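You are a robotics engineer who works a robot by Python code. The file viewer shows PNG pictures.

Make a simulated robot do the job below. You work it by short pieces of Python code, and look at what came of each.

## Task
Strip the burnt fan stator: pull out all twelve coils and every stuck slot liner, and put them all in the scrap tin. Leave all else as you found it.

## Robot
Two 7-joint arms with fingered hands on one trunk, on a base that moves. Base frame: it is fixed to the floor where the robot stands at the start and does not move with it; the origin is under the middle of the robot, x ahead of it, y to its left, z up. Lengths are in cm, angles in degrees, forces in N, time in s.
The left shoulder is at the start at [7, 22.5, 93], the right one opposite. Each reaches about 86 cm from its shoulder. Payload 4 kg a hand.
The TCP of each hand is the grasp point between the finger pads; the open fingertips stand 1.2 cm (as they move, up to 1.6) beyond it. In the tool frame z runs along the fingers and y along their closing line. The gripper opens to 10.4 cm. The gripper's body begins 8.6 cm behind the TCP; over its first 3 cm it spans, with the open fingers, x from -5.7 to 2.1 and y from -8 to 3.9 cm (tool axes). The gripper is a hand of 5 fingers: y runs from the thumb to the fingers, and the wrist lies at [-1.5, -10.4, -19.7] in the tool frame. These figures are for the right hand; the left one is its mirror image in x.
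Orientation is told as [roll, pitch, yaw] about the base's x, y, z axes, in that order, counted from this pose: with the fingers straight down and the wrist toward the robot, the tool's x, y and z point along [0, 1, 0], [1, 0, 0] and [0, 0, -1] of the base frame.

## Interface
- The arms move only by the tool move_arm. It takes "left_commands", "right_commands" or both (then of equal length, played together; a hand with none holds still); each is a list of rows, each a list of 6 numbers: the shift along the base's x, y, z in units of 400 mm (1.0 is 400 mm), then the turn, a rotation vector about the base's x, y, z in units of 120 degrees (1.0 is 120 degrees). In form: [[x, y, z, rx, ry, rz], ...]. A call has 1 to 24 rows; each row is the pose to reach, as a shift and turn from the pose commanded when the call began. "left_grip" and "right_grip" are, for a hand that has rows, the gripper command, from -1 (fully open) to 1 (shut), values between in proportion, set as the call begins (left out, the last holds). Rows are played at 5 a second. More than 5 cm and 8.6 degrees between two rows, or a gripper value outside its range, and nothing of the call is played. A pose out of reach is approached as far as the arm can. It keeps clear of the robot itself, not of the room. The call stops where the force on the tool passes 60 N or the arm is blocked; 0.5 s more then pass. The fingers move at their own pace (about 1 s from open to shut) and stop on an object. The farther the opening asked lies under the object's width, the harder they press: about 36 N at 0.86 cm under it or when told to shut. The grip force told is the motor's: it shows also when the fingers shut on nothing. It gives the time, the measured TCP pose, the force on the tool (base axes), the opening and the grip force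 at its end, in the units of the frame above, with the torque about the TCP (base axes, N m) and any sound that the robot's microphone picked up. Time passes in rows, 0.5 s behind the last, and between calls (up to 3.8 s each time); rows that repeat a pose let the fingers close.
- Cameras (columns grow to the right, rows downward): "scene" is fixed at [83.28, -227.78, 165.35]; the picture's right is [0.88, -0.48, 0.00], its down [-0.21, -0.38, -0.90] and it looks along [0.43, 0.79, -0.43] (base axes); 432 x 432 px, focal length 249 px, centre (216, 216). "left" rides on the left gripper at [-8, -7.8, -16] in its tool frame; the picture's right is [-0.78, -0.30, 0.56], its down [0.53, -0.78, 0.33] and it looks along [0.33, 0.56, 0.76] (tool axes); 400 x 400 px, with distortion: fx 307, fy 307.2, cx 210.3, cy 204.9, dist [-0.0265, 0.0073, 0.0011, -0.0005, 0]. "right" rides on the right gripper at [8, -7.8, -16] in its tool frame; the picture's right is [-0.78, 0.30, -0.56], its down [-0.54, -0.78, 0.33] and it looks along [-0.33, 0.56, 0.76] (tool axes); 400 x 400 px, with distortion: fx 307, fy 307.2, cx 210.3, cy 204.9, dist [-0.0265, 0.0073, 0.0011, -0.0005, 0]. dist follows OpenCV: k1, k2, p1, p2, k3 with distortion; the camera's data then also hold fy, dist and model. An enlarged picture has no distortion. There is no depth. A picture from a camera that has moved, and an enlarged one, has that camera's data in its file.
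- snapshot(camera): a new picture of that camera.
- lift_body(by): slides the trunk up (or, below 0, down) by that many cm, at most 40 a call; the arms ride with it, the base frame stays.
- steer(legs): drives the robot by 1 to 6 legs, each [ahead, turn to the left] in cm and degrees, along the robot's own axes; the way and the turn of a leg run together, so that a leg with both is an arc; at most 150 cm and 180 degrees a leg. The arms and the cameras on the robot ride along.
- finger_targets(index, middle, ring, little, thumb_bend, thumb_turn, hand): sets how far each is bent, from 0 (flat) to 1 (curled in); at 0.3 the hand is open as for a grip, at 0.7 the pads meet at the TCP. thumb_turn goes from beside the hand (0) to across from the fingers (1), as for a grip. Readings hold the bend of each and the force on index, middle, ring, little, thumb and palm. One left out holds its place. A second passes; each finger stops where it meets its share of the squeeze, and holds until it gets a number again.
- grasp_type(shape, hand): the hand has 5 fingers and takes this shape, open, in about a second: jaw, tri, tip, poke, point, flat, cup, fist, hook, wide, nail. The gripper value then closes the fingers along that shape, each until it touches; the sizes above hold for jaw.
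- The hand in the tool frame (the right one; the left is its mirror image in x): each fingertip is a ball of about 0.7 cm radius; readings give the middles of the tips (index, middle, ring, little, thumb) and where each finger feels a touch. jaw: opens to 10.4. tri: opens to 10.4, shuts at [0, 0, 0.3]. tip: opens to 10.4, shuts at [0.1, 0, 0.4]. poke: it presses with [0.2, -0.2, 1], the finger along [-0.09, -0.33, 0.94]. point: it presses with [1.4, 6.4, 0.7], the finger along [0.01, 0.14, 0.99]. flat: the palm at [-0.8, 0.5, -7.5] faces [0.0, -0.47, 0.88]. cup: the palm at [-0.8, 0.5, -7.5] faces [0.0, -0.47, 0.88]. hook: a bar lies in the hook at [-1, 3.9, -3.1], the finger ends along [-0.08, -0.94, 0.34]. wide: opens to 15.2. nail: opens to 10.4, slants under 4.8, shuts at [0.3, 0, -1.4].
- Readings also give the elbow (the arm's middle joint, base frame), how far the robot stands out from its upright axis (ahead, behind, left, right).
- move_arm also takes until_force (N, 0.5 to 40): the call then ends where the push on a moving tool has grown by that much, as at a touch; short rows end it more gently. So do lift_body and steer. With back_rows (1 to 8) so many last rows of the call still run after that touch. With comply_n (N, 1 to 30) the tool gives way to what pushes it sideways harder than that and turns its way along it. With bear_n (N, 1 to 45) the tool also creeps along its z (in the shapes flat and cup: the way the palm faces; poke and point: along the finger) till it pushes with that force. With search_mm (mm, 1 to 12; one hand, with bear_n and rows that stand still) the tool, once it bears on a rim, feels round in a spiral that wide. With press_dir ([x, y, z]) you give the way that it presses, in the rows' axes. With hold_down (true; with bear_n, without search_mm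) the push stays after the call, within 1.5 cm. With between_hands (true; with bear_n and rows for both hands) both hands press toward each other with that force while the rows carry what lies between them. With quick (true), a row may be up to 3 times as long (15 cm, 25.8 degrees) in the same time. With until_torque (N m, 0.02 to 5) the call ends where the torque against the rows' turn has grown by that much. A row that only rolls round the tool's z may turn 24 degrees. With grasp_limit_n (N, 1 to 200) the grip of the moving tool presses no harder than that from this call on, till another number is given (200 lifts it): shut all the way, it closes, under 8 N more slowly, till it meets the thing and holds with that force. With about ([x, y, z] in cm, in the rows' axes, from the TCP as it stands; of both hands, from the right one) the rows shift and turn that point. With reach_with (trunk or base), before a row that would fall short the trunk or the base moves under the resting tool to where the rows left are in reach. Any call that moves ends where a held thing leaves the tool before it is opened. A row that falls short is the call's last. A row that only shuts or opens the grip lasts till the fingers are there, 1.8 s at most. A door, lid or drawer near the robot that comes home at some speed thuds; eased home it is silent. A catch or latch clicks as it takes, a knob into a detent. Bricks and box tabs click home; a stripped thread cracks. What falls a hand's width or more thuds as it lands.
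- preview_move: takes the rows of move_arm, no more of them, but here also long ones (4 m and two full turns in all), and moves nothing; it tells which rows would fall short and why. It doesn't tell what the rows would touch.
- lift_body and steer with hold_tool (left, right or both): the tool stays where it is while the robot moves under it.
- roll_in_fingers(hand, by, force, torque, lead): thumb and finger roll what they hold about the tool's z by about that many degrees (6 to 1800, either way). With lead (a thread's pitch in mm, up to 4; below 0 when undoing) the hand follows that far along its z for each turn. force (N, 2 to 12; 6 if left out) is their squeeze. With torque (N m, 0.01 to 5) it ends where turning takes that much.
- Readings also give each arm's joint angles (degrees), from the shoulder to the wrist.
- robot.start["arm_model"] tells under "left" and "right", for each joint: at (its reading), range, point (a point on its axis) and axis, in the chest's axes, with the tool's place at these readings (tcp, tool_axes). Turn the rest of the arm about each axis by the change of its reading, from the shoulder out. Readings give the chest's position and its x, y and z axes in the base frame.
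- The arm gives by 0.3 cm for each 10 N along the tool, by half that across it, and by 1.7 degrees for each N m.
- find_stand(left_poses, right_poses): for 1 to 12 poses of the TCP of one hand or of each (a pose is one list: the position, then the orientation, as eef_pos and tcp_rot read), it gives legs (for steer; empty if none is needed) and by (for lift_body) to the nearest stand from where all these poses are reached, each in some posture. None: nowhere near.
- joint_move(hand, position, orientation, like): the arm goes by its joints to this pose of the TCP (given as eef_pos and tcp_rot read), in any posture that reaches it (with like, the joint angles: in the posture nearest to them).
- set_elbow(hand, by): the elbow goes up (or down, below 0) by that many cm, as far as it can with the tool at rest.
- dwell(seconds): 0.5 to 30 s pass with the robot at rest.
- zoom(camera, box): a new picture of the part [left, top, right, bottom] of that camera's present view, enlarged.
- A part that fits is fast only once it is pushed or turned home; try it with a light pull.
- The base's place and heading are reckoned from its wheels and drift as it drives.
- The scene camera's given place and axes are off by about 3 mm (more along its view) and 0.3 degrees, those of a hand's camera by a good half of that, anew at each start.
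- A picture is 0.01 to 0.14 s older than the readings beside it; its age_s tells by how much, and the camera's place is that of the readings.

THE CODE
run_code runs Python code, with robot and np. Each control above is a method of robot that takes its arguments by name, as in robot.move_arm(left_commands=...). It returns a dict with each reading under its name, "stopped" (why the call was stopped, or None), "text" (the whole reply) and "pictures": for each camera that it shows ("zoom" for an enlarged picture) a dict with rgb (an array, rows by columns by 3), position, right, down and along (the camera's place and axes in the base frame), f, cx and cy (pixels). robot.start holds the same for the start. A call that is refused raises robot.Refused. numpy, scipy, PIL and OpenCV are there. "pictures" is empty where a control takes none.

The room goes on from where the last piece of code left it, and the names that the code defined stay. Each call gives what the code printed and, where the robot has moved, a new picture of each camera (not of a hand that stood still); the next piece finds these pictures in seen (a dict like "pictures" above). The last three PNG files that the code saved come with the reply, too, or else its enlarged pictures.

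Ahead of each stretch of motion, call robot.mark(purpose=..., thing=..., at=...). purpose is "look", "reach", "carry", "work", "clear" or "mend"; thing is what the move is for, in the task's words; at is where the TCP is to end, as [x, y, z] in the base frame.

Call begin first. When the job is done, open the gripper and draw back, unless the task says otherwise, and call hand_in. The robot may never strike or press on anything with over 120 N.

Request:
begin()

```text
The code runs in /workdir/runs/start0.
t: 0.0
left_eef_pos: [54.72, 27.31, 86.82]
left_tcp_rot: [0.1, -0.1, 0.1]
left_wrist_force: [-0.7, 0.4, -0.6]
left_ft_torque: [0.0, 0.0, 0.0]
left_grip_width: 10.35
left_grip_force: 0.1
left_shape: jaw
left_bend: [0.3, 0.3, 0.3, 0.3, 0.3, 0.97]
left_finger forces: [0.0, 0.1, 0.1, 0.0, 0.0, 0.1]
left_fingertips: [[-0.56, 5.79, 0.29], [1.09, 5.88, 0.44], [2.8, 6.03, -0.01], [4.27, 5.73, -1.9], [0.0, -5.91, 0.23]]
left_joint angles: [63.3, 42.1, -24.9, 109.9, 51.9, -111.5, 34.2]
left_elbow: [30.18, 44.12, 83.51]
right_eef_pos: [56.62, -22.93, 79.28]
right_tcp_rot: [0.1, 0.0, 0.0]
right_wrist_force: [0.1, 0.8, -0.1]
right_ft_torque: [0.0, 0.01, 0.01]
right_grip_width: 10.38
right_grip_force: 0.0
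right_shape: jaw
right_bend: [0.3, 0.3, 0.3, 0.3, 0.3, 0.97]
right_finger forces: [0.0, 0.1, 0.0, 0.0, 0.0, 0.0]
right_fingertips: [[0.63, 5.83, 0.36], [-1.09, 5.92, 0.41], [-2.78, 5.85, -0.03], [-4.3, 5.72, -1.9], [0.0, -5.8, 0.2]]
right_joint angles: [68.8, 49.2, -51.4, 110.8, -125.5, 92.0, -131.7]
right_elbow: [28.66, -46.59, 85.91]
trunk travel left (down, up): [-42.5, 51.5]
robot x, y, heading: [0.25, 0.02, 0.0]
stands out: [64.2, 27.0, 52.1, 54.4]
chest position: [0.03, -0.1, 93.0]
chest axes: [[1.0, 0.0, -0.0002], [0.0, 1.0, 0.0], [0.0002, 0.0, 1.0]]
at 0 s; pictures: scene, right, left
```

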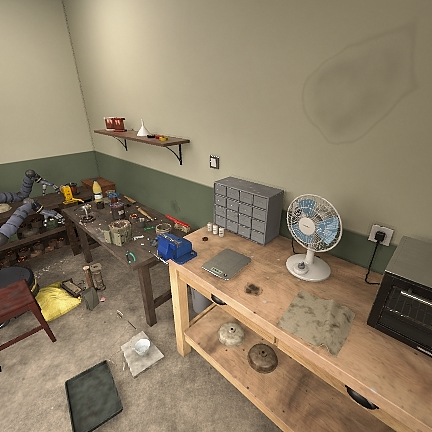

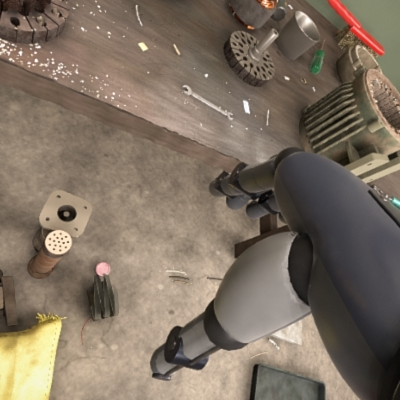

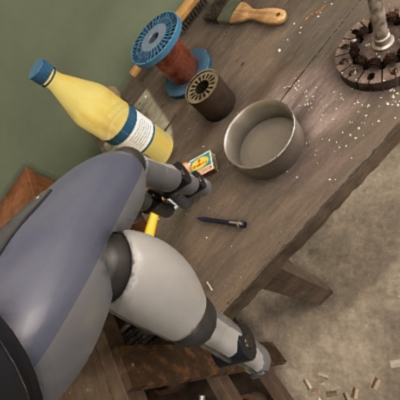

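```python
import numpy as np
from PIL import Image
print(robot.start.keys())
print(robot.start['arm_model'])
for k,p in robot.start['pictures'].items():
    print(k,{a:b for a,b in p.items() if a!='rgb'})
z=robot.zoom(camera='scene',box=[50,165,170,285])
print(z['text'])
p=z['pictures']['zoom']; print(p['rgb'].shape,{a:b for a,b in p.items() if a!='rgb'})
z2=robot.zoom(camera='scene',box=[60,175,132,247])
z3=robot.zoom(camera='left',box=[300,0,400,100])
```

```text
dict_keys(['stopped', 'text', 't', 'left_eef_pos', 'left_tcp_rot', 'left_wrist_force', 'left_ft_torque', 'left_grip_width', 'left_grip_force', 'left_shape', 'left_bend', 'left_finger forces', 'left_fingertips', 'left_joint angles', 'left_elbow', 'right_eef_pos', 'right_tcp_rot', 'right_wrist_force', 'right_ft_torque', 'right_grip_width', 'right_grip_force', 'right_shape', 'right_bend', 'right_finger forces', 'right_fingertips', 'right_joint angles', 'right_elbow', 'trunk travel left (down, up)', 'robot x, y, heading', 'stands out', 'chest position', 'chest axes', 'pictures', 'arm_model'])
{'left': {'at': [63.3, 42.14, -24.92, 109.9, 51.87, -111.46, 34.21], 'range': [[-66.0, 170.0], [-23.0, 147.0], [-147.0, 147.0], [2.0, 144.0], [-164.0, 164.0], [-115.0, 115.0], [-172.0, 172.0]], 'point': [[6.98, 15.5, 0.01], [6.98, 22.5, 0.01], [13.54, 29.14, -3.29], [30.17, 44.01, -9.62], [35.78, 39.88, -2.28], [44.11, 28.88, 13.65], [47.42, 28.88, 9.26]], 'axis': [[0.0, -1.0, 0.0], [0.4491, 0.0, 0.8935], [-0.6625, -0.6709, 0.333], [0.3544, -0.6725, -0.6497], [-0.395, 0.5221, -0.7559], [-0.4479, -0.8278, -0.3378], [-0.602, -0.0001, 0.7985]], 'slides': [False, False, False, False, False, False, False], 'tcp': [54.56, 27.37, -6.07], 'tool_axes': [[-0.0012, 1.0, -0.0008], [1.0, 0.0012, 0.0002], [0.0002, -0.0008, -1.0]]}, 'right':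 {'at': [68.85, 49.24, -51.41, 110.83, -125.48, 91.98, -131.7], 'range': [[-66.0, 170.0], [-23.0, 147.0], [-147.0, 147.0], [2.0, 144.0], [-164.0, 164.0], [-115.0, 115.0], [-172.0, 172.0]], 'point': [[6.98, -15.5, 0.01], [6.98, -22.5, 0.01], [13.01, -30.0, -2.32], [28.63, -46.48, -7.03], [35.38, -40.13, -2.96], [46.13, -24.39, 6.06], [49.44, -24.39, 1.66]], 'axis': [[0.0, -1.0, 0.0], [-0.3607, 0.0, -0.9327], [0.6089, -0.7575, -0.2355], [-0.1587, -0.4072, 0.8995], [0.5098, 0.7463, 0.4278], [-0.5965, 0.6651, -0.4494], [0.6019, 0.0002, -0.7986]], 'slides': [False, False, False, False, False, False, False], 'tcp': [56.58, -22.89, -13.67], 'tool_axes': [[-0.0003, 1.0, 0.0], [1.0, 0.0003, 0.0001], [0.0001, 0.0, -1.0]]}}
scene {'position': array([  83.28, -227.78,  165.35]), 'right': array([ 0.8783, -0.4782,  0.    ]), 'down': array([-0.2073, -0.3807, -0.9012]), 'along': array([ 0.4309,  0.7915, -0.4334]), 'f': 248.7, 'cx': 216.0, 'cy': 216.0, 'age_s': 0.034}
right {'position': array([ 48.88, -14.97,  95.26]), 'right': array([ 0.2947, -0.7758,  0.5579]), 'down': array([-0.7766, -0.5347, -0.3332]), 'along': array([ 0.5567, -0.3351, -0.7601]), 'f': 307.0, 'cx': 210.3, 'cy': 204.9, 'fy': 307.2, 'dist': array([-0.0265,  0.0073,  0.0011, -0.0005,  0.    ]), 'model': 'radial', 'age_s': 0.046}
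left {'position': array([ 46.88,  19.54, 102.78]), 'right': array([-0.295 , -0.7772, -0.5557]), 'down': array([-0.7778,  0.5332, -0.3328]), 'along': array([ 0.555 ,  0.3341, -0.7619]), 'f': 307.0, 'cx': 210.3, 'cy': 204.9, 'fy': 307.2, 'dist': array([-0.0265,  0.0073,  0.0011, -0.0005,  0.    ]), 'model': 'radial', 'age_s': 0.047}
3.60 times; it has an f, cx and cy of its own
(432, 432, 3) {'position': array([  83.28, -227.78,  165.35]), 'right': array([ 0.8783, -0.4782,  0.    ]), 'down': array([-0.2073, -0.3807, -0.9012]), 'along': array([ 0.4309,  0.7915, -0.4334]), 'f': 895.4, 'cx': 597.6, 'cy': 183.6, 'age_s': 0.034}
at 0 s; pictures: 002_zoom.png, 003_zoom.png, 004_zoom.png
```

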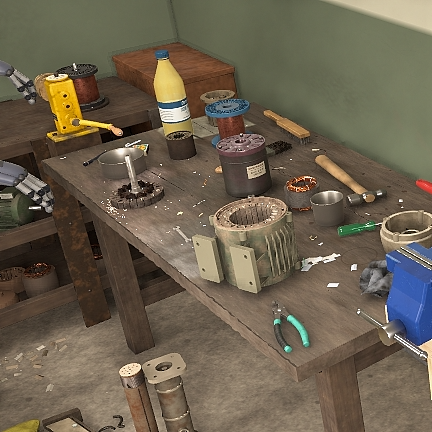

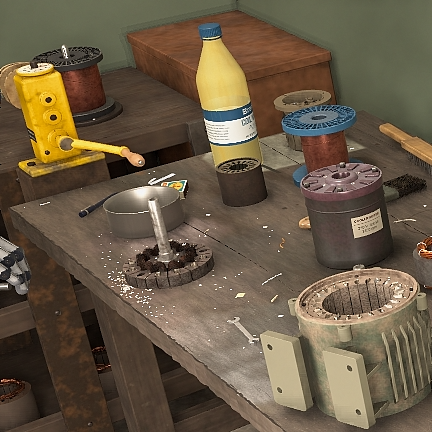

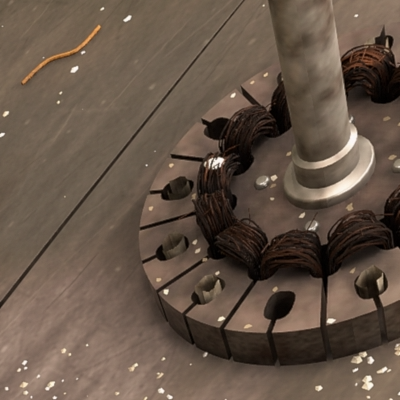

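```python
import cv2
S=robot.start['pictures']
def keep(z): return z['pictures']['zoom']
zs=keep(robot.zoom(camera='scene',box=[72,200,104,232]))
zr=keep(robot.zoom(camera='right',box=[0,0,80,80]))
zl=keep(robot.zoom(camera='left',box=[200,60,340,200]))
for p in (zs,zr,zl): print({a:b for a,b in p.items() if a!='rgb'})
```

```text
{'position': array([  83.28, -227.78,  165.35]), 'right': array([ 0.8783, -0.4782,  0.    ]), 'down': array([-0.2073, -0.3807, -0.9012]), 'along': array([ 0.4309,  0.7915, -0.4334]), 'f': 3357.7, 'cx': 1944.0, 'cy': 216.0, 'age_s': 0.034}
{'position': array([ 48.88, -14.97,  95.26]), 'right': array([ 0.2947, -0.7758,  0.5579]), 'down': array([-0.7766, -0.5347, -0.3332]), 'along': array([ 0.5567, -0.3351, -0.7601]), 'f': 1478.7, 'cx': 1032.4, 'cy': 1007.2, 'age_s': 0.046}
{'position': array([ 46.88,  19.54, 102.78]), 'right': array([-0.295 , -0.7772, -0.5557]), 'down': array([-0.7778,  0.5332, -0.3328]), 'along': array([ 0.555 ,  0.3341, -0.7619]), 'f': 866.9, 'cx': 29.3, 'cy': 413.9, 'age_s': 0.047}
at 0 s; pictures: 005_zoom.png, 006_zoom.png, 007_zoom.png
```

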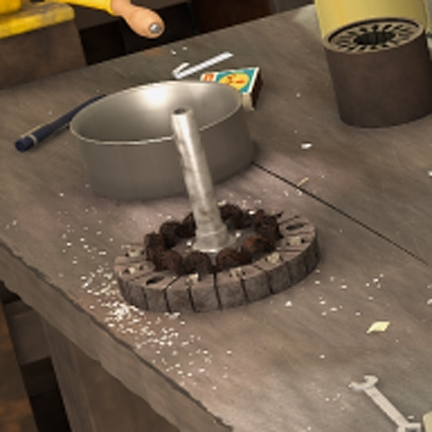

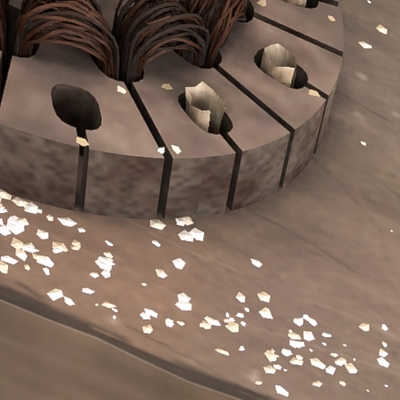

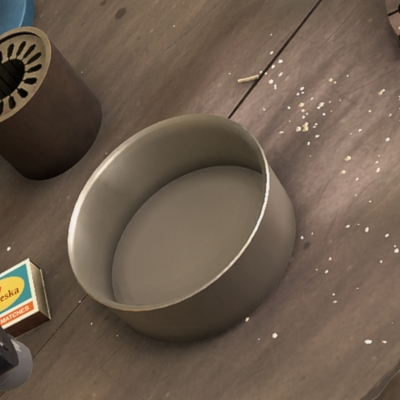

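```python
def ray(p,u,v):
    if 'dist' in p:
        K=np.array([[p['f'],0,p['cx']],[0,p['fy'],p['cy']],[0,0,1]])
        x,y=cv2.undistortPoints(np.array([[[u,v]]],float),K,np.array(p['dist']))[0,0]
    else:
        x=(u-p['cx'])/p['f']; y=(v-p['cy'])/p['f']
    d=p['along']+x*p['right']+y*p['down']
    return np.array(p['position'],float),d/np.linalg.norm(d)
def tri(*rs):
    A=np.zeros((3,3));b=np.zeros(3)
    for o,d in rs:
        M=np.eye(3)-np.outer(d,d);A+=M;b+=M@o
    X=np.linalg.solve(A,b)
    return X,[float(np.linalg.norm(np.cross(X-o,d))) for o,d in rs]
def onz(p,u,v,z):
    o,d=ray(p,u,v); return o+d*(z-o[2])/d[2]
def proj(p,X):
    X=np.atleast_2d(X)-p['position']
    c=np.stack([X@p['right'],X@p['down'],X@p['along']],1)
    x=c[:,0]/c[:,2];y=c[:,1]/c[:,2]
    if 'dist' in p:
        k1,k2,p1,p2,k3=p['dist'];r2=x*x+y*y;f=1+k1*r2+k2*r2**2
        x,y=x*f+2*p1*x*y+p2*(r2+2*x*x),y*f+p1*(r2+2*y*y)+2*p2*x*y
    return np.stack([p['f']*x+p['cx'],p.get('fy',p['f'])*y+p['cy']],1)
zl2=z3['pictures']['zoom']
print('shaft base',tri(ray(zs,211,243),ray(zl2,330,172)))
print('tin rim ctr',tri(ray(zs,156,111),ray(zl,169,211)))
# empty outer slot, liner slots
print('slot',tri(ray(zl2,279,304),ray(zr,76,105)))
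print('slot2',tri(ray(zl2,370,282),ray(zr,76,105)))
print('slot3',tri(ray(zl2,370,282),ray(zr,205,110)))
zl3=keep(robot.zoom(camera='left',box=[330,0,400,70]))
zr2=keep(robot.zoom(camera='right',box=[0,0,160,160]))
```

```text
shaft base (array([78.20466856,  3.82187097, 67.04476307]), [0.39954703767671695, 0.3995470376767332])
tin rim ctr (array([76.26497369, 23.07705252, 69.46065368]), [0.2436721165633298, 0.2436721165633415])
slot (array([82.40599975,  4.77773769, 58.43656956]), [0.13245385417481995, 0.1324538541748261])
slot2 (array([79.01482818,  3.07643729, 61.41942329]), [0.6252846087846995, 0.6252846087847066])
slot3 (array([81.43708429,  1.98136289, 60.01786515]), [1.7406230635399564, 1.7406230635399673])
at 0 s; pictures: 008_zoom.png, 009_zoom.png
```

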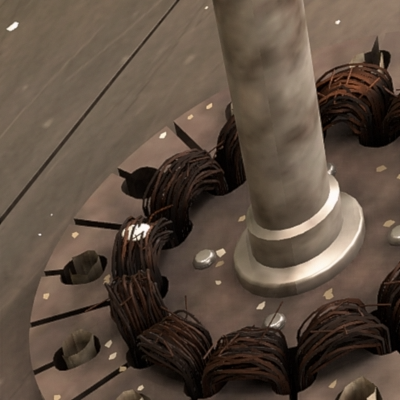

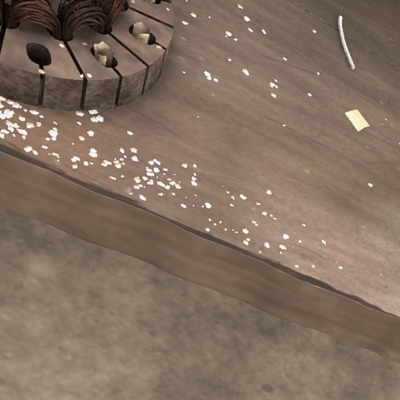

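```python
def ortho(p,c,z,half=10,n=800):
    # image: up = +x, left = +y
    t=np.linspace(half,-half,n)
    X,Y=np.meshgrid(c[0]+t,c[1]+t,indexing='ij')
    uv=proj(p,np.stack([X.ravel(),Y.ravel(),np.full(n*n,z)],1)).reshape(n,n,2).astype(np.float32)
    return cv2.remap(np.ascontiguousarray(p['rgb']),uv[...,0],uv[...,1],cv2.INTER_CUBIC)
def grid(im,c,half,step=2):
    im=im.copy();n=im.shape[0]
    for k in range(int(np.ceil((c[0]-half)/step)),int((c[0]+half)/step)+1):
        r=int(round((c[0]+half-k*step)/(2*half)*(n-1)));cv2.line(im,(0,r),(10,r),(0,255,0),1);cv2.putText(im,str(k*step),(12,r+4),0,0.4,(0,255,0))
    for k in range(int(np.ceil((c[1]-half)/step)),int((c[1]+half)/step)+1):
        r=int(round((c[1]+half-k*step)/(2*half)*(n-1)));cv2.line(im,(r,0),(r,10),(0,255,0),1);cv2.putText(im,str(k*step),(r-5,22),0,0.4,(0,255,0))
    return im
c=(78.2,3.8)
ims=[grid(ortho(p,c,66,11,600),c,11) for p in (zl2,zr2,zs)]
Image.fromarray(np.hstack(ims)).save('o.png')
```

```text
at 0 s; pictures: o.png
```

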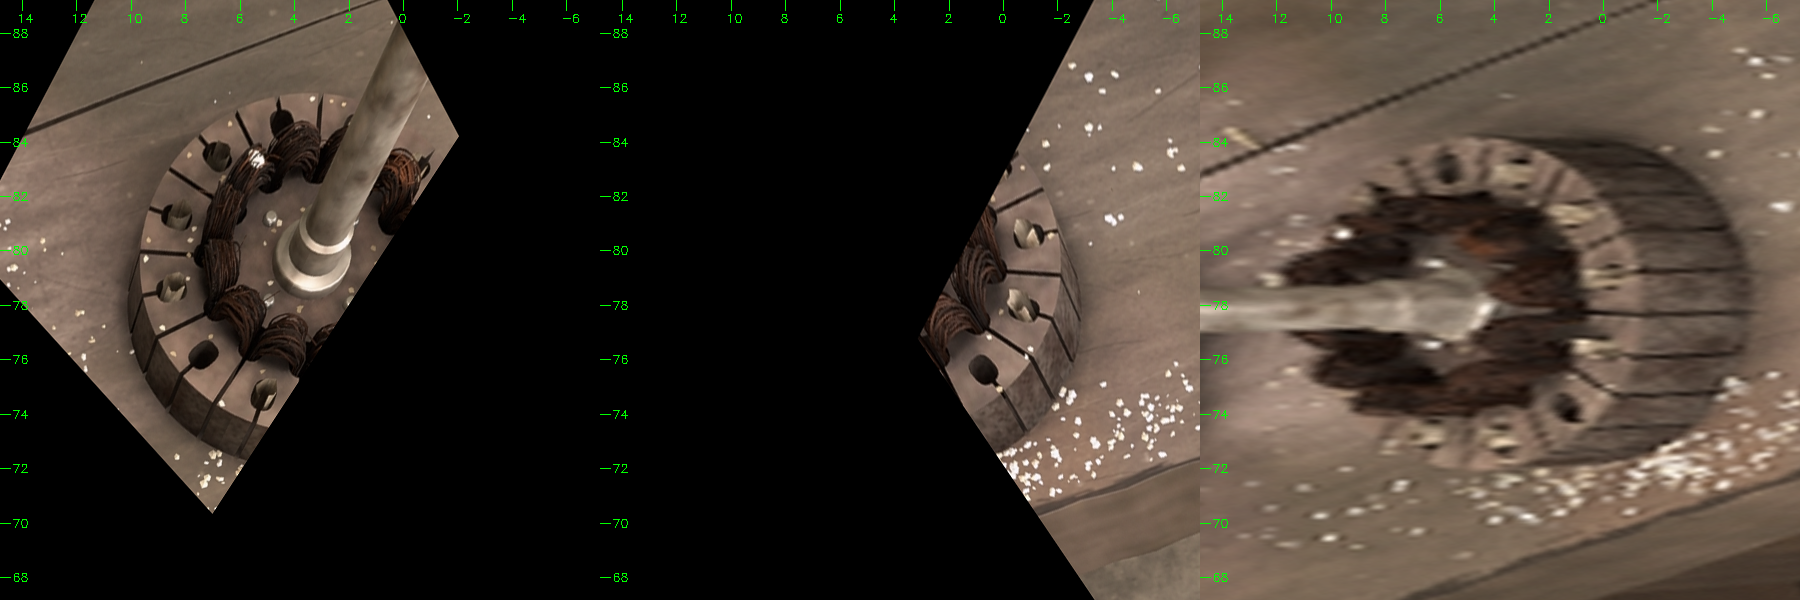

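```python
o,d=ray(zs,181,111); t=(3.75-o[1])/d[1]; print('shaft top',o+t*d)
o,d=ray(zs,211,243); t=(3.75-o[1])/d[1]; print('shaft base',o+t*d)
print('edge R', [onz(S['right'],u,v,64.7).round(1) for u,v in [(0,60),(100,103),(240,163)]])
print('edge L', [onz(S['left'],u,v,64.7).round(1) for u,v in [(400,105),(300,222),(215,325)]])
print('floor', [onz(S['right'],u,v,0).round(1) for u,v in [(40,275),(48,240),(100,318),(55,320),(10,330),(290,370),(250,245)]])
print('floor scene', [onz(S['scene'],u,v,0).round(1) for u,v in [(100,290),(92,290),(90,310),(80,302),(60,285),(45,320),(54,341),(152,324),(89,262)]])
a=keep(robot.zoom(camera='scene',box=[0,150,200,350]))
b=keep(robot.zoom(camera='scene',box=[0,160,72,232]))
```

```text
shaft top [78.05889421  3.75       76.37788114]
shaft base [77.8942868   3.75       66.80098003]
edge R [array([71.3, -0.7, 64.7]), array([ 74.4, -10.5,  64.7]), array([ 80.9, -30.6,  64.7])]
edge L [array([70.8,  7. , 64.7]), array([64. , 25. , 64.7]), array([57.3, 42. , 64.7])]
floor [array([ 66.6, -17. ,   0. ]), array([ 75.9, -13.6,   0. ]), array([ 63.2, -37.2,   0. ]), array([ 58.1, -26.5,   0. ]), array([ 52.1, -18.2,   0. ]), array([  74.5, -114.2,   -0. ]), array([113.1, -80.8,   0. ])]
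floor scene [array([ 73.7, -15.4,   0. ]), array([ 67.1, -11.7,   0. ]), array([ 63.5, -37.7,   0. ]), array([ 56.4, -23.3,   0. ]), array([40.3, 10.7,  0. ]), array([ 30.3, -31.6,   0. ]), array([ 37.5, -57.7,   0. ]), array([106.3, -77.6,   0. ]), array([67.9, 38.2,  0. ])]
at 0 s; pictures: 010_zoom.png, 011_zoom.png
```

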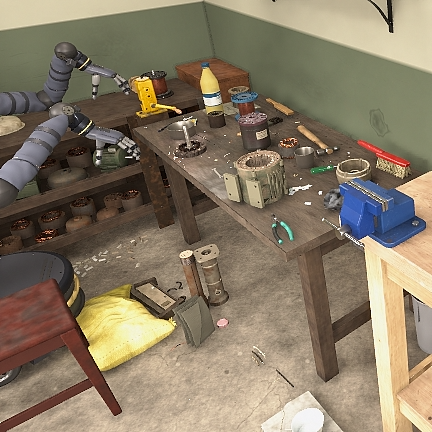

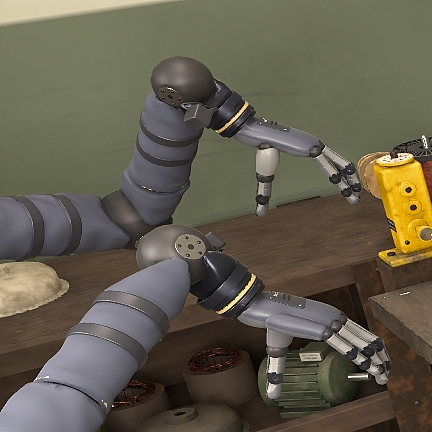

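```python
a=keep(robot.zoom(camera='scene',box=[0,235,120,355]))
c=(40,0)
ims=[grid(ortho(p,c,zz,60,600),c,60,10) for p,zz in ((a,0),(a,8),(S['right'],0))]
Image.fromarray(np.hstack(ims)).save('o.png')
Image.fromarray(a['rgb']).resize((864,864),Image.LANCZOS).save('a.png')
b=keep(robot.zoom(camera='scene',box=[24,200,68,244]))
Image.fromarray(b['rgb']).resize((864,864),Image.LANCZOS).save('b.png')
```

```text
at 0 s; pictures: o.png, a.png, b.png
```

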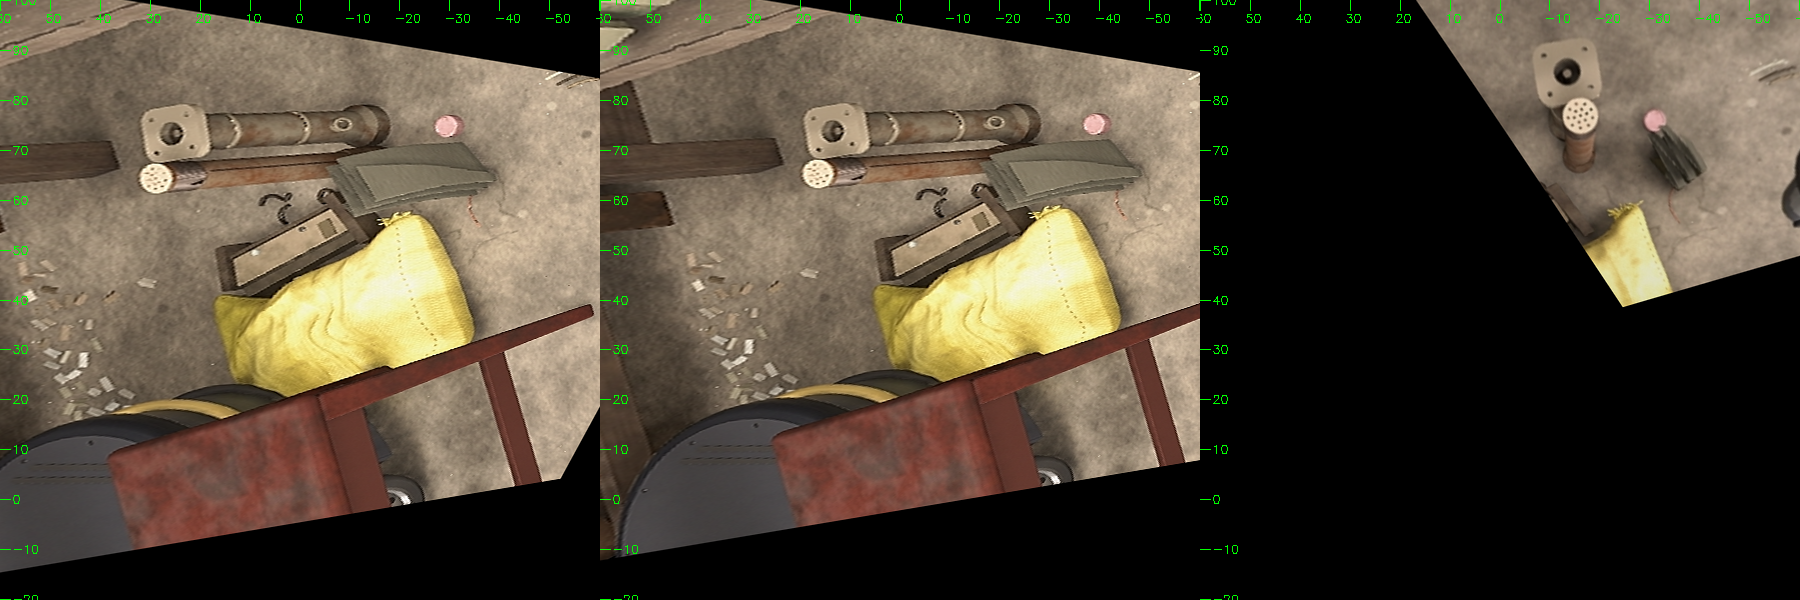

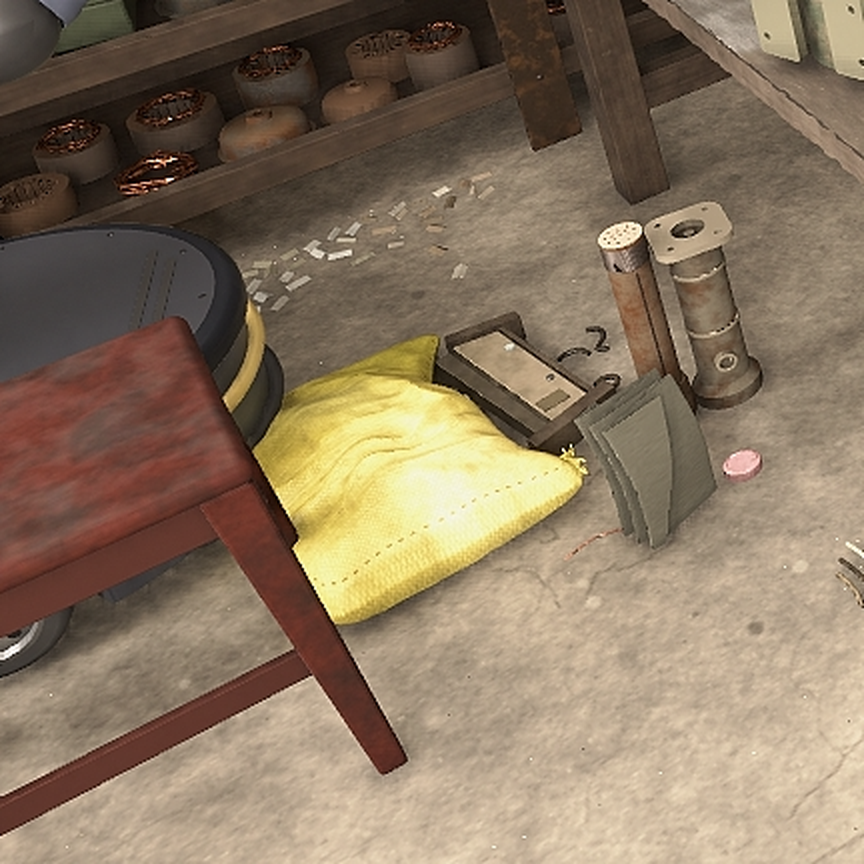

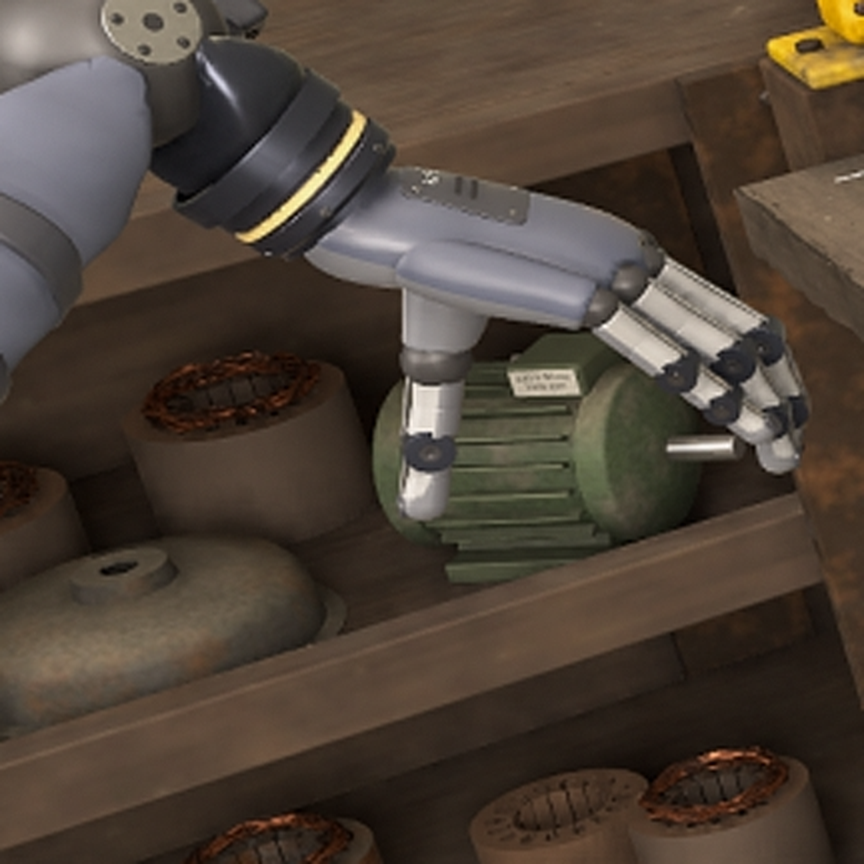

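```python
b=keep(robot.zoom(camera='scene',box=[14,275,74,335]))
Image.fromarray(b['rgb']).resize((864,864),Image.LANCZOS).save('b.png')
a=keep(robot.zoom(camera='scene',box=[0,195,110,305]))
Image.fromarray(a['rgb']).resize((864,864),Image.LANCZOS).save('a.png')
c=(30,40)
ims=[grid(ortho(p,c,zz,70,600),c,70,10) for p,zz in ((a,0),(a,25),(S['left'],0))]
Image.fromarray(np.hstack(ims)).save('o.png')
```

```text
at 0 s; pictures: b.png, a.png, o.png
```

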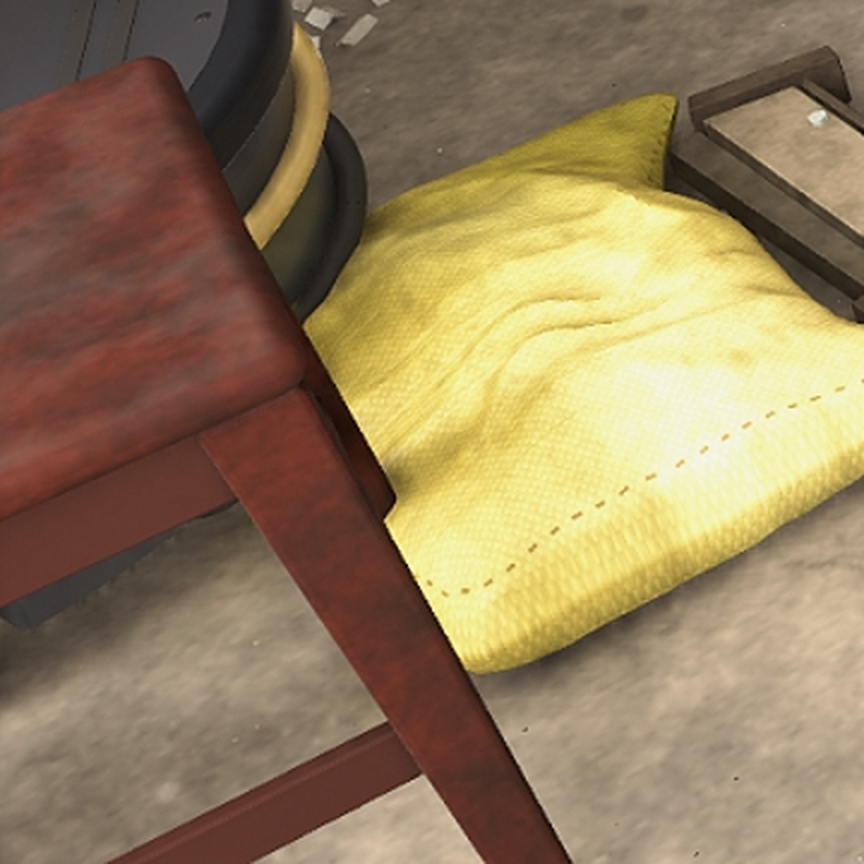

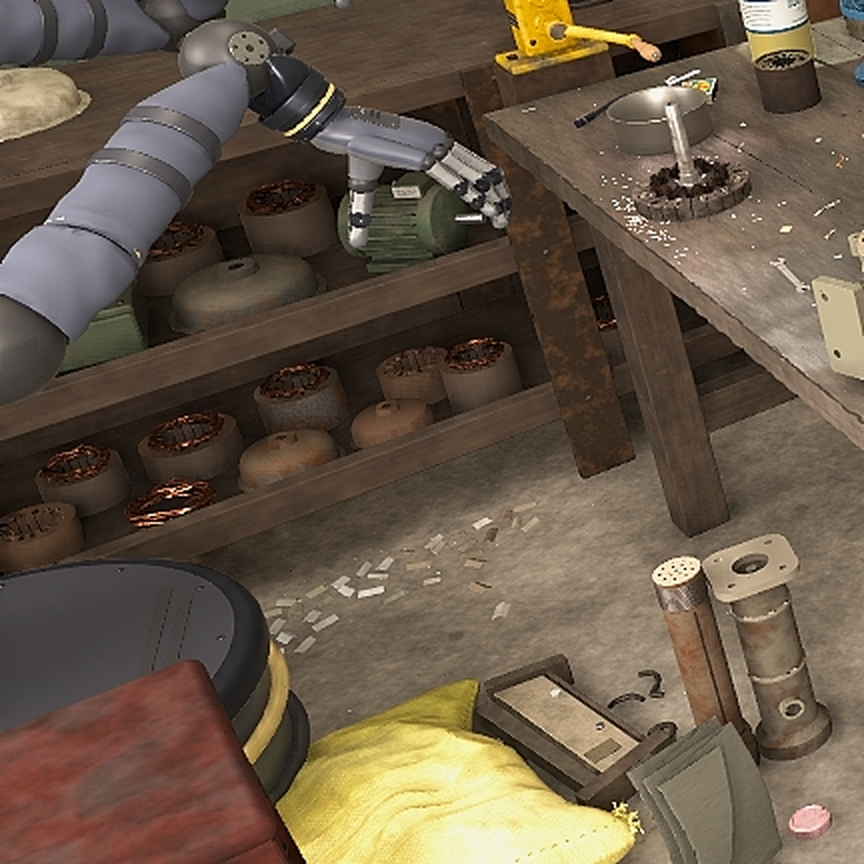

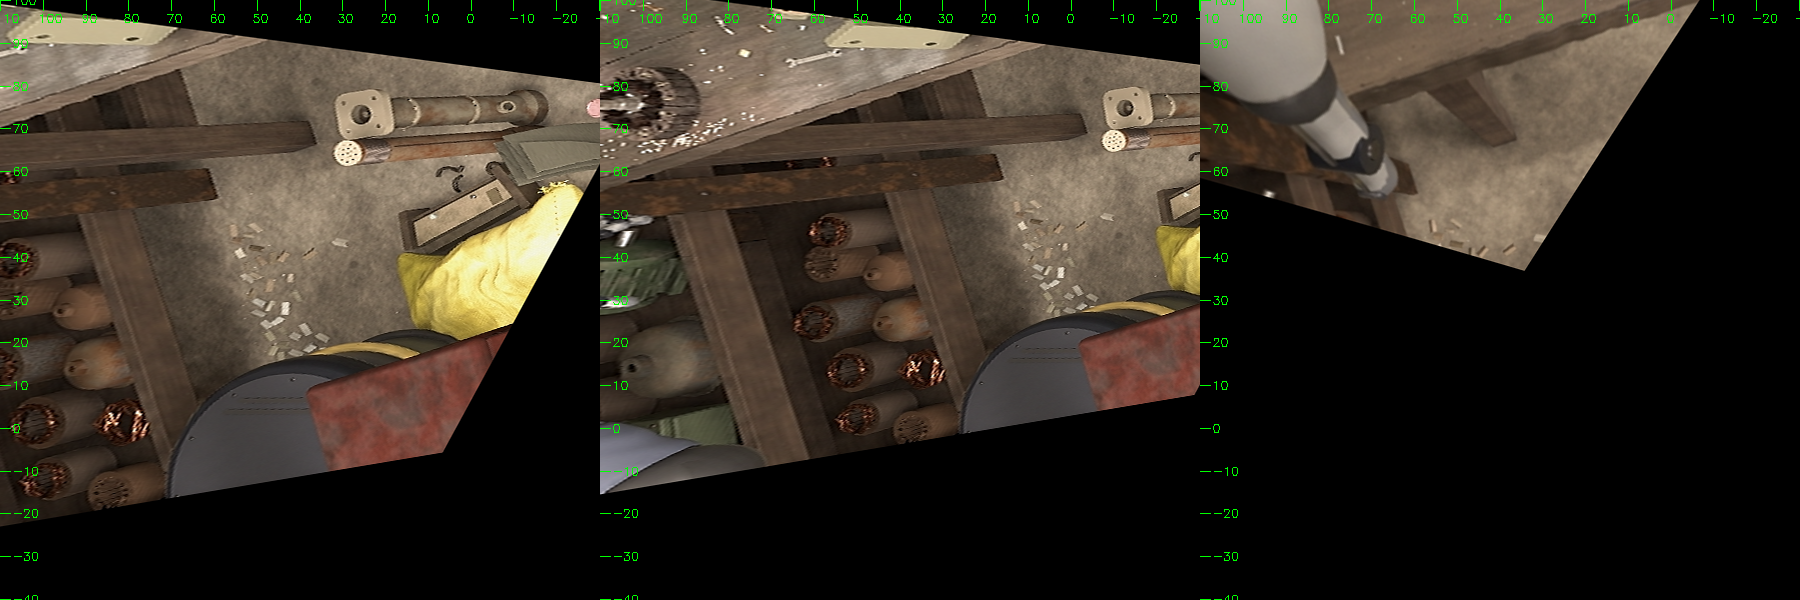

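```python
from scipy.spatial.transform import Rotation as Rot, Slerp
from scipy.optimize import least_squares
R0=np.array([[0,1,0],[1,0,0],[0,0,-1]],float).T
def rpy2R(r): return Rot.from_euler('xyz',r,degrees=True).as_matrix()@R0
def R2rpy(R): return Rot.from_matrix(R@R0.T).as_euler('xyz',degrees=True)
last=robot.start
def meas(h,r=None):
    r=r or last
    return np.array(r[h+'_eef_pos'],float),rpy2R(r[h+'_tcp_rot'])
cmd={h:meas(h) for h in ('left','right')}
def er(a): a=np.radians(a); return np.array([np.cos(a),np.sin(a),0])
def pinchR(h,yaz,phi=0,th=0):
    # tool y toward azimuth yaz; phi: lean to the little-finger side; th: lean back to the wrist side
    y=er(yaz);z=np.array([0,0,-1.]);x=np.cross(y,z)
    R=np.stack([x,y,z],1); s=1 if h=='left' else -1
    return R@Rot.from_euler('x',-th,degrees=True).as_matrix()@Rot.from_euler('y',-s*phi,degrees=True).as_matrix()
def torow(h,p,R,c=None):
    p0,Ra=c or cmd[h]
    return list((np.array(p)-p0)/40)+list(Rot.from_matrix(R@Ra.T).as_rotvec(degrees=True)/120)
def path(h,wps,vmax=3.2,wmax=7.5,smooth=0.12,start=None,nmin=2,ease=True):
    # smooth path through waypoints; returns list of poses, one for each row
    P=[start or cmd[h]]+[(np.array(p,float),R) for p,R in wps]
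    d=[max(np.linalg.norm(P[i+1][0]-P[i][0])/vmax,np.degrees(Rot.from_matrix(P[i+1][1]@P[i][1].T).magnitude())/wmax,1e-3) for i in range(len(P)-1)]
    s=np.r_[0,np.cumsum(d)];L=s[-1]
    sl=Slerp(s,Rot.from_matrix([q[1] for q in P]));pp=np.array([q[0] for q in P])
    n=max(nmin,int(np.ceil(L+(1.5 if ease else 0))))
    v=np.ones(n)
    if ease and n>=4: v[0]=0.5;v[-1]=0.35;v[-2]=0.75
    u=np.minimum(np.cumsum(v)/v.sum()*L,L)
    out=[]
    for ui in u:
        w=min(smooth*L,ui,L-ui,1.0)
        us=np.linspace(ui-w,ui+w,9)
        p=np.array([np.interp(us,s,pp[:,k]).mean() for k in range(3)])
        out.append((p,sl(ui).as_matrix()))
    return out
AM=robot.start['arm_model']
def fk(h,q,chest=np.array([0.03,-0.1,93.0]),head=0,allp=False):
    m=AM[h];R=np.eye(3);t=np.zeros(3);pts=[]
    for i in range(7):
        a=np.array(m['axis'][i]);a=a/np.linalg.norm(a);p=np.array(m['point'][i])
        pts.append(R@p+t)
        Ri=Rot.from_rotvec(a*np.radians(q[i]-m['at'][i])).as_matrix()
        t=t+R@(p-Ri@p);R=R@Ri
    Rh=Rot.from_euler('z',head,degrees=True).as_matrix()
    P=Rh@(R@np.array(m['tcp'])+t)+chest;Rt=Rh@R@np.array(m['tool_axes']).T
    if allp: return P,Rt,np.array(pts)@Rh.T+chest
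    return P,Rt
def ik(h,p,R,q0,**k):
    lo,hi=np.array(AM[h]['range']).T
    def f(q):
        P,Rt=fk(h,q,**k)
        return np.r_[P-p,Rot.from_matrix(Rt@R.T).as_rotvec()*20,(q-q0)*0.002]
    s=least_squares(f,np.clip(q0,lo+1.1,hi-1.1),bounds=(lo+1,hi-1))
    return s.x,np.linalg.norm(s.fun[:6])
C=np.array([79.3,3.75,66.5])
Rg=pinchR('left',42,35,0); print(Rg.round(2),R2rpy(Rg))
pg=C+3.5*er(222)+[0,0,1.2]
q=np.array(AM['left']['at'])
W=[(np.array([70,11,80.]),pinchR('left',25,25)),(pg+[-1.5,-0.5,5],Rg),(pg,Rg)]
for p,R in W:
    q,e=ik('left',p,R,q);print(q.round(),round(e,2))
print(robot.preview_move(left_commands=[torow('left',*w) for w in W])['text'])
for p,R in W[:1]:
    cam=dict(S['left']);cam['position']=p+R@[-8,-7.8,-16];cam['right']=R@[-0.78,-0.30,0.56];cam['down']=R@[0.53,-0.78,0.33];cam['along']=R@[0.33,0.56,0.76]
    print(cam['position'],proj(cam,[C,C+6*er(0),C+6*er(90),C+6*er(180),C+6*er(270),C+[0,0,10],p]).round())
```

```text
[[-0.55  0.74  0.38]
 [ 0.61  0.67 -0.43]
 [-0.57  0.   -0.82]] [-35.   0.  42.]
[ 62.  16. -34.  84.  26. -90.  65.] 0.0
[ 59.   0. -41.  67.   4. -76.  92.] 0.0
[ 57.  -0. -42.  59.   3. -68.  93.] 0.0
every row is in reach
left fingertips at the last pose, as now bent (base frame): [[81.3, 4.9, 67.9], [80.5, 5.9, 66.8], [79.5, 7.2, 66.2], [77.7, 8.7, 66.9], [72.2, -2.6, 67.6]]
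[63.13727791  7.26078266 97.88187069] [[311. 230.]
 [309. 185.]
 [256. 228.]
 [314. 284.]
 [370. 232.]
 [323. 175.]
 [216. 260.]]
at 0 s; pictures: scene
```

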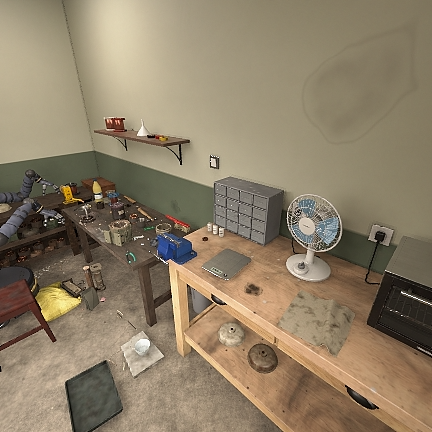

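```python
def g(w): return float(np.clip(1-2*w/10.4,-1,1))
def brief(r,hs=('left',)):
    print('t',r['t'],'stopped',r['stopped'])
    for h in hs:
        print(h,r[h+'_eef_pos'],r[h+'_tcp_rot'],'F',r[h+'_wrist_force'],'T',r[h+'_ft_torque'],'w',r[h+'_grip_width'],'gf',r[h+'_grip_force'])
        print('  tips',r[h+'_fingertips'],'bend',r[h+'_bend'],'ff',r[h+'_finger forces'],'q',r[h+'_joint angles'])
def run(L=None,Rr=None,lg=None,rg=None,**k):
    global last
    a={}
    if L is not None and Rr is not None:
        n=max(len(L),len(Rr));L=L+[L[-1]]*(n-len(L));Rr=Rr+[Rr[-1]]*(n-len(Rr))
    if L is not None:
        a['left_commands']=[torow('left',*w) for w in L]
        if lg is not None:a['left_grip']=lg
    if Rr is not None:
        a['right_commands']=[torow('right',*w) for w in Rr]
        if rg is not None:a['right_grip']=rg
    r=robot.move_arm(**a,**k);last=r
    for h,X in (('left',L),('right',Rr)):
        if X is not None:
            cmd[h]=meas(h,r) if (r['stopped'] or 'bear_n' in k or 'comply_n' in k) else (np.array(X[-1][0],float),X[-1][1])
    return r
robot.mark(purpose='reach',thing='coil of the fan stator',at=[70,11,80])
last=robot.grasp_type(shape='tip',hand='left');brief(last)
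r=run(L=path('left',W[:1]),lg=g(2.4));print(r['text'])
```

```text
t 0.9 stopped None
left [54.71, 27.31, 86.83] [0.1, -0.1, 0.1] F [0.4, -0.2, 0.6] T [0.0, -0.02, -0.01] w 10.29 gf 0.1
  tips [[-0.09, 5.76, 0.37], [0.84, -0.39, -4.21], [2.51, -0.8, -5.06], [3.69, -0.92, -5.68], [0.0, -5.91, 0.23]] bend [0.31, 0.9, 0.92, 0.92, 0.3, 0.97] ff [0.0, 0.0, 0.0, 0.0, 0.1, 0.0] q [63.3, 42.1, -24.9, 109.9, 51.9, -111.5, 34.2]
t: 3.2
left_eef_pos: [69.79, 11.26, 80.03]
left_tcp_rot: [-25.0, 0.1, 24.7]
left_wrist_force: [0.2, -0.6, -0.8]
left_ft_torque: [-0.03, -0.01, -0.03]
left_grip_width: 2.18
left_grip_force: 0.0
left_shape: tip
left_bend: [0.61, 0.93, 0.95, 0.96, 0.62, 1.0]
left_finger forces: [0.1, 0.1, 0.1, 0.0, 0.1, 0.0]
left_fingertips: [[0.0, 1.76, 0.35], [0.92, -0.44, -4.65], [2.46, -0.65, -5.47], [3.76, -0.81, -6.17], [0.05, -1.85, 0.28]]
left_joint angles: [64.0, 19.4, -38.9, 84.9, 30.3, -88.1, 68.6]
left_elbow: [35.96, 32.33, 80.65]
right_eef_pos: [56.63, -22.93, 79.27]
right_tcp_rot: [0.1, 0.0, 0.0]
right_wrist_force: [-0.6, -0.2, 0.7]
right_ft_torque: [-0.01, 0.0, -0.02]
right_grip_width: 10.38
right_grip_force: 0.0
right_shape: jaw
right_bend: [0.3, 0.3, 0.3, 0.3, 0.3, 0.97]
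right_finger forces: [0.0, 0.0, 0.0, 0.1, 0.1, 0.0]
right_fingertips: [[0.63, 5.83, 0.36], [-1.09, 5.92, 0.41], [-2.78, 5.85, -0.03], [-4.3, 5.72, -1.9], [0.0, -5.8, 0.2]]
right_joint angles: [68.9, 49.2, -51.4, 110.8, -125.5, 92.0, -131.7]
right_elbow: [28.89, -46.41, 86.08]
left joints allow a turn about the tool's z of: [130.0, -90.0]
trunk travel left (down, up): [-42.5, 51.5]
robot x, y, heading: [0.25, 0.02, 0.0]
stands out: [73.8, 27.0, 40.1, 54.4]
chest position: [0.02, -0.1, 93.0]
chest axes: [[1.0, 0.0, -0.0001], [0.0, 1.0, 0.0001], [0.0001, -0.0001, 1.0]]
at 3 s; pictures: scene, left
```

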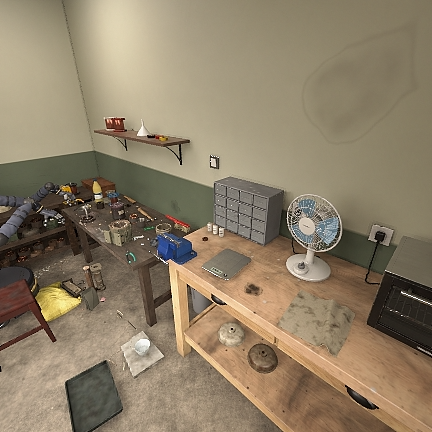

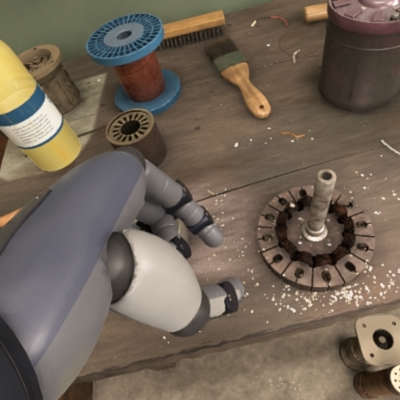

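```python
def Z(cam,box,name=None,size=900):
    p=keep(robot.zoom(camera=cam,box=[int(round(b)) for b in box]))
    if name: Image.fromarray(p['rgb']).resize((size,size),Image.LANCZOS).save(name)
    return p
A1=Z('left',[250,165,384,299],'a.png',1200)
H1=Z('scene',[35,172,85,222],'b.png',864)
H2=Z('left',[100,140,300,340],'c.png',800)
pose1=meas('left')
Q1=[Z('left',b) for b in ([252,180,320,248],[314,180,382,248],[252,230,320,298],[314,230,382,298])]
```

```text
at 3 s; pictures: a.png, b.png, c.png
```

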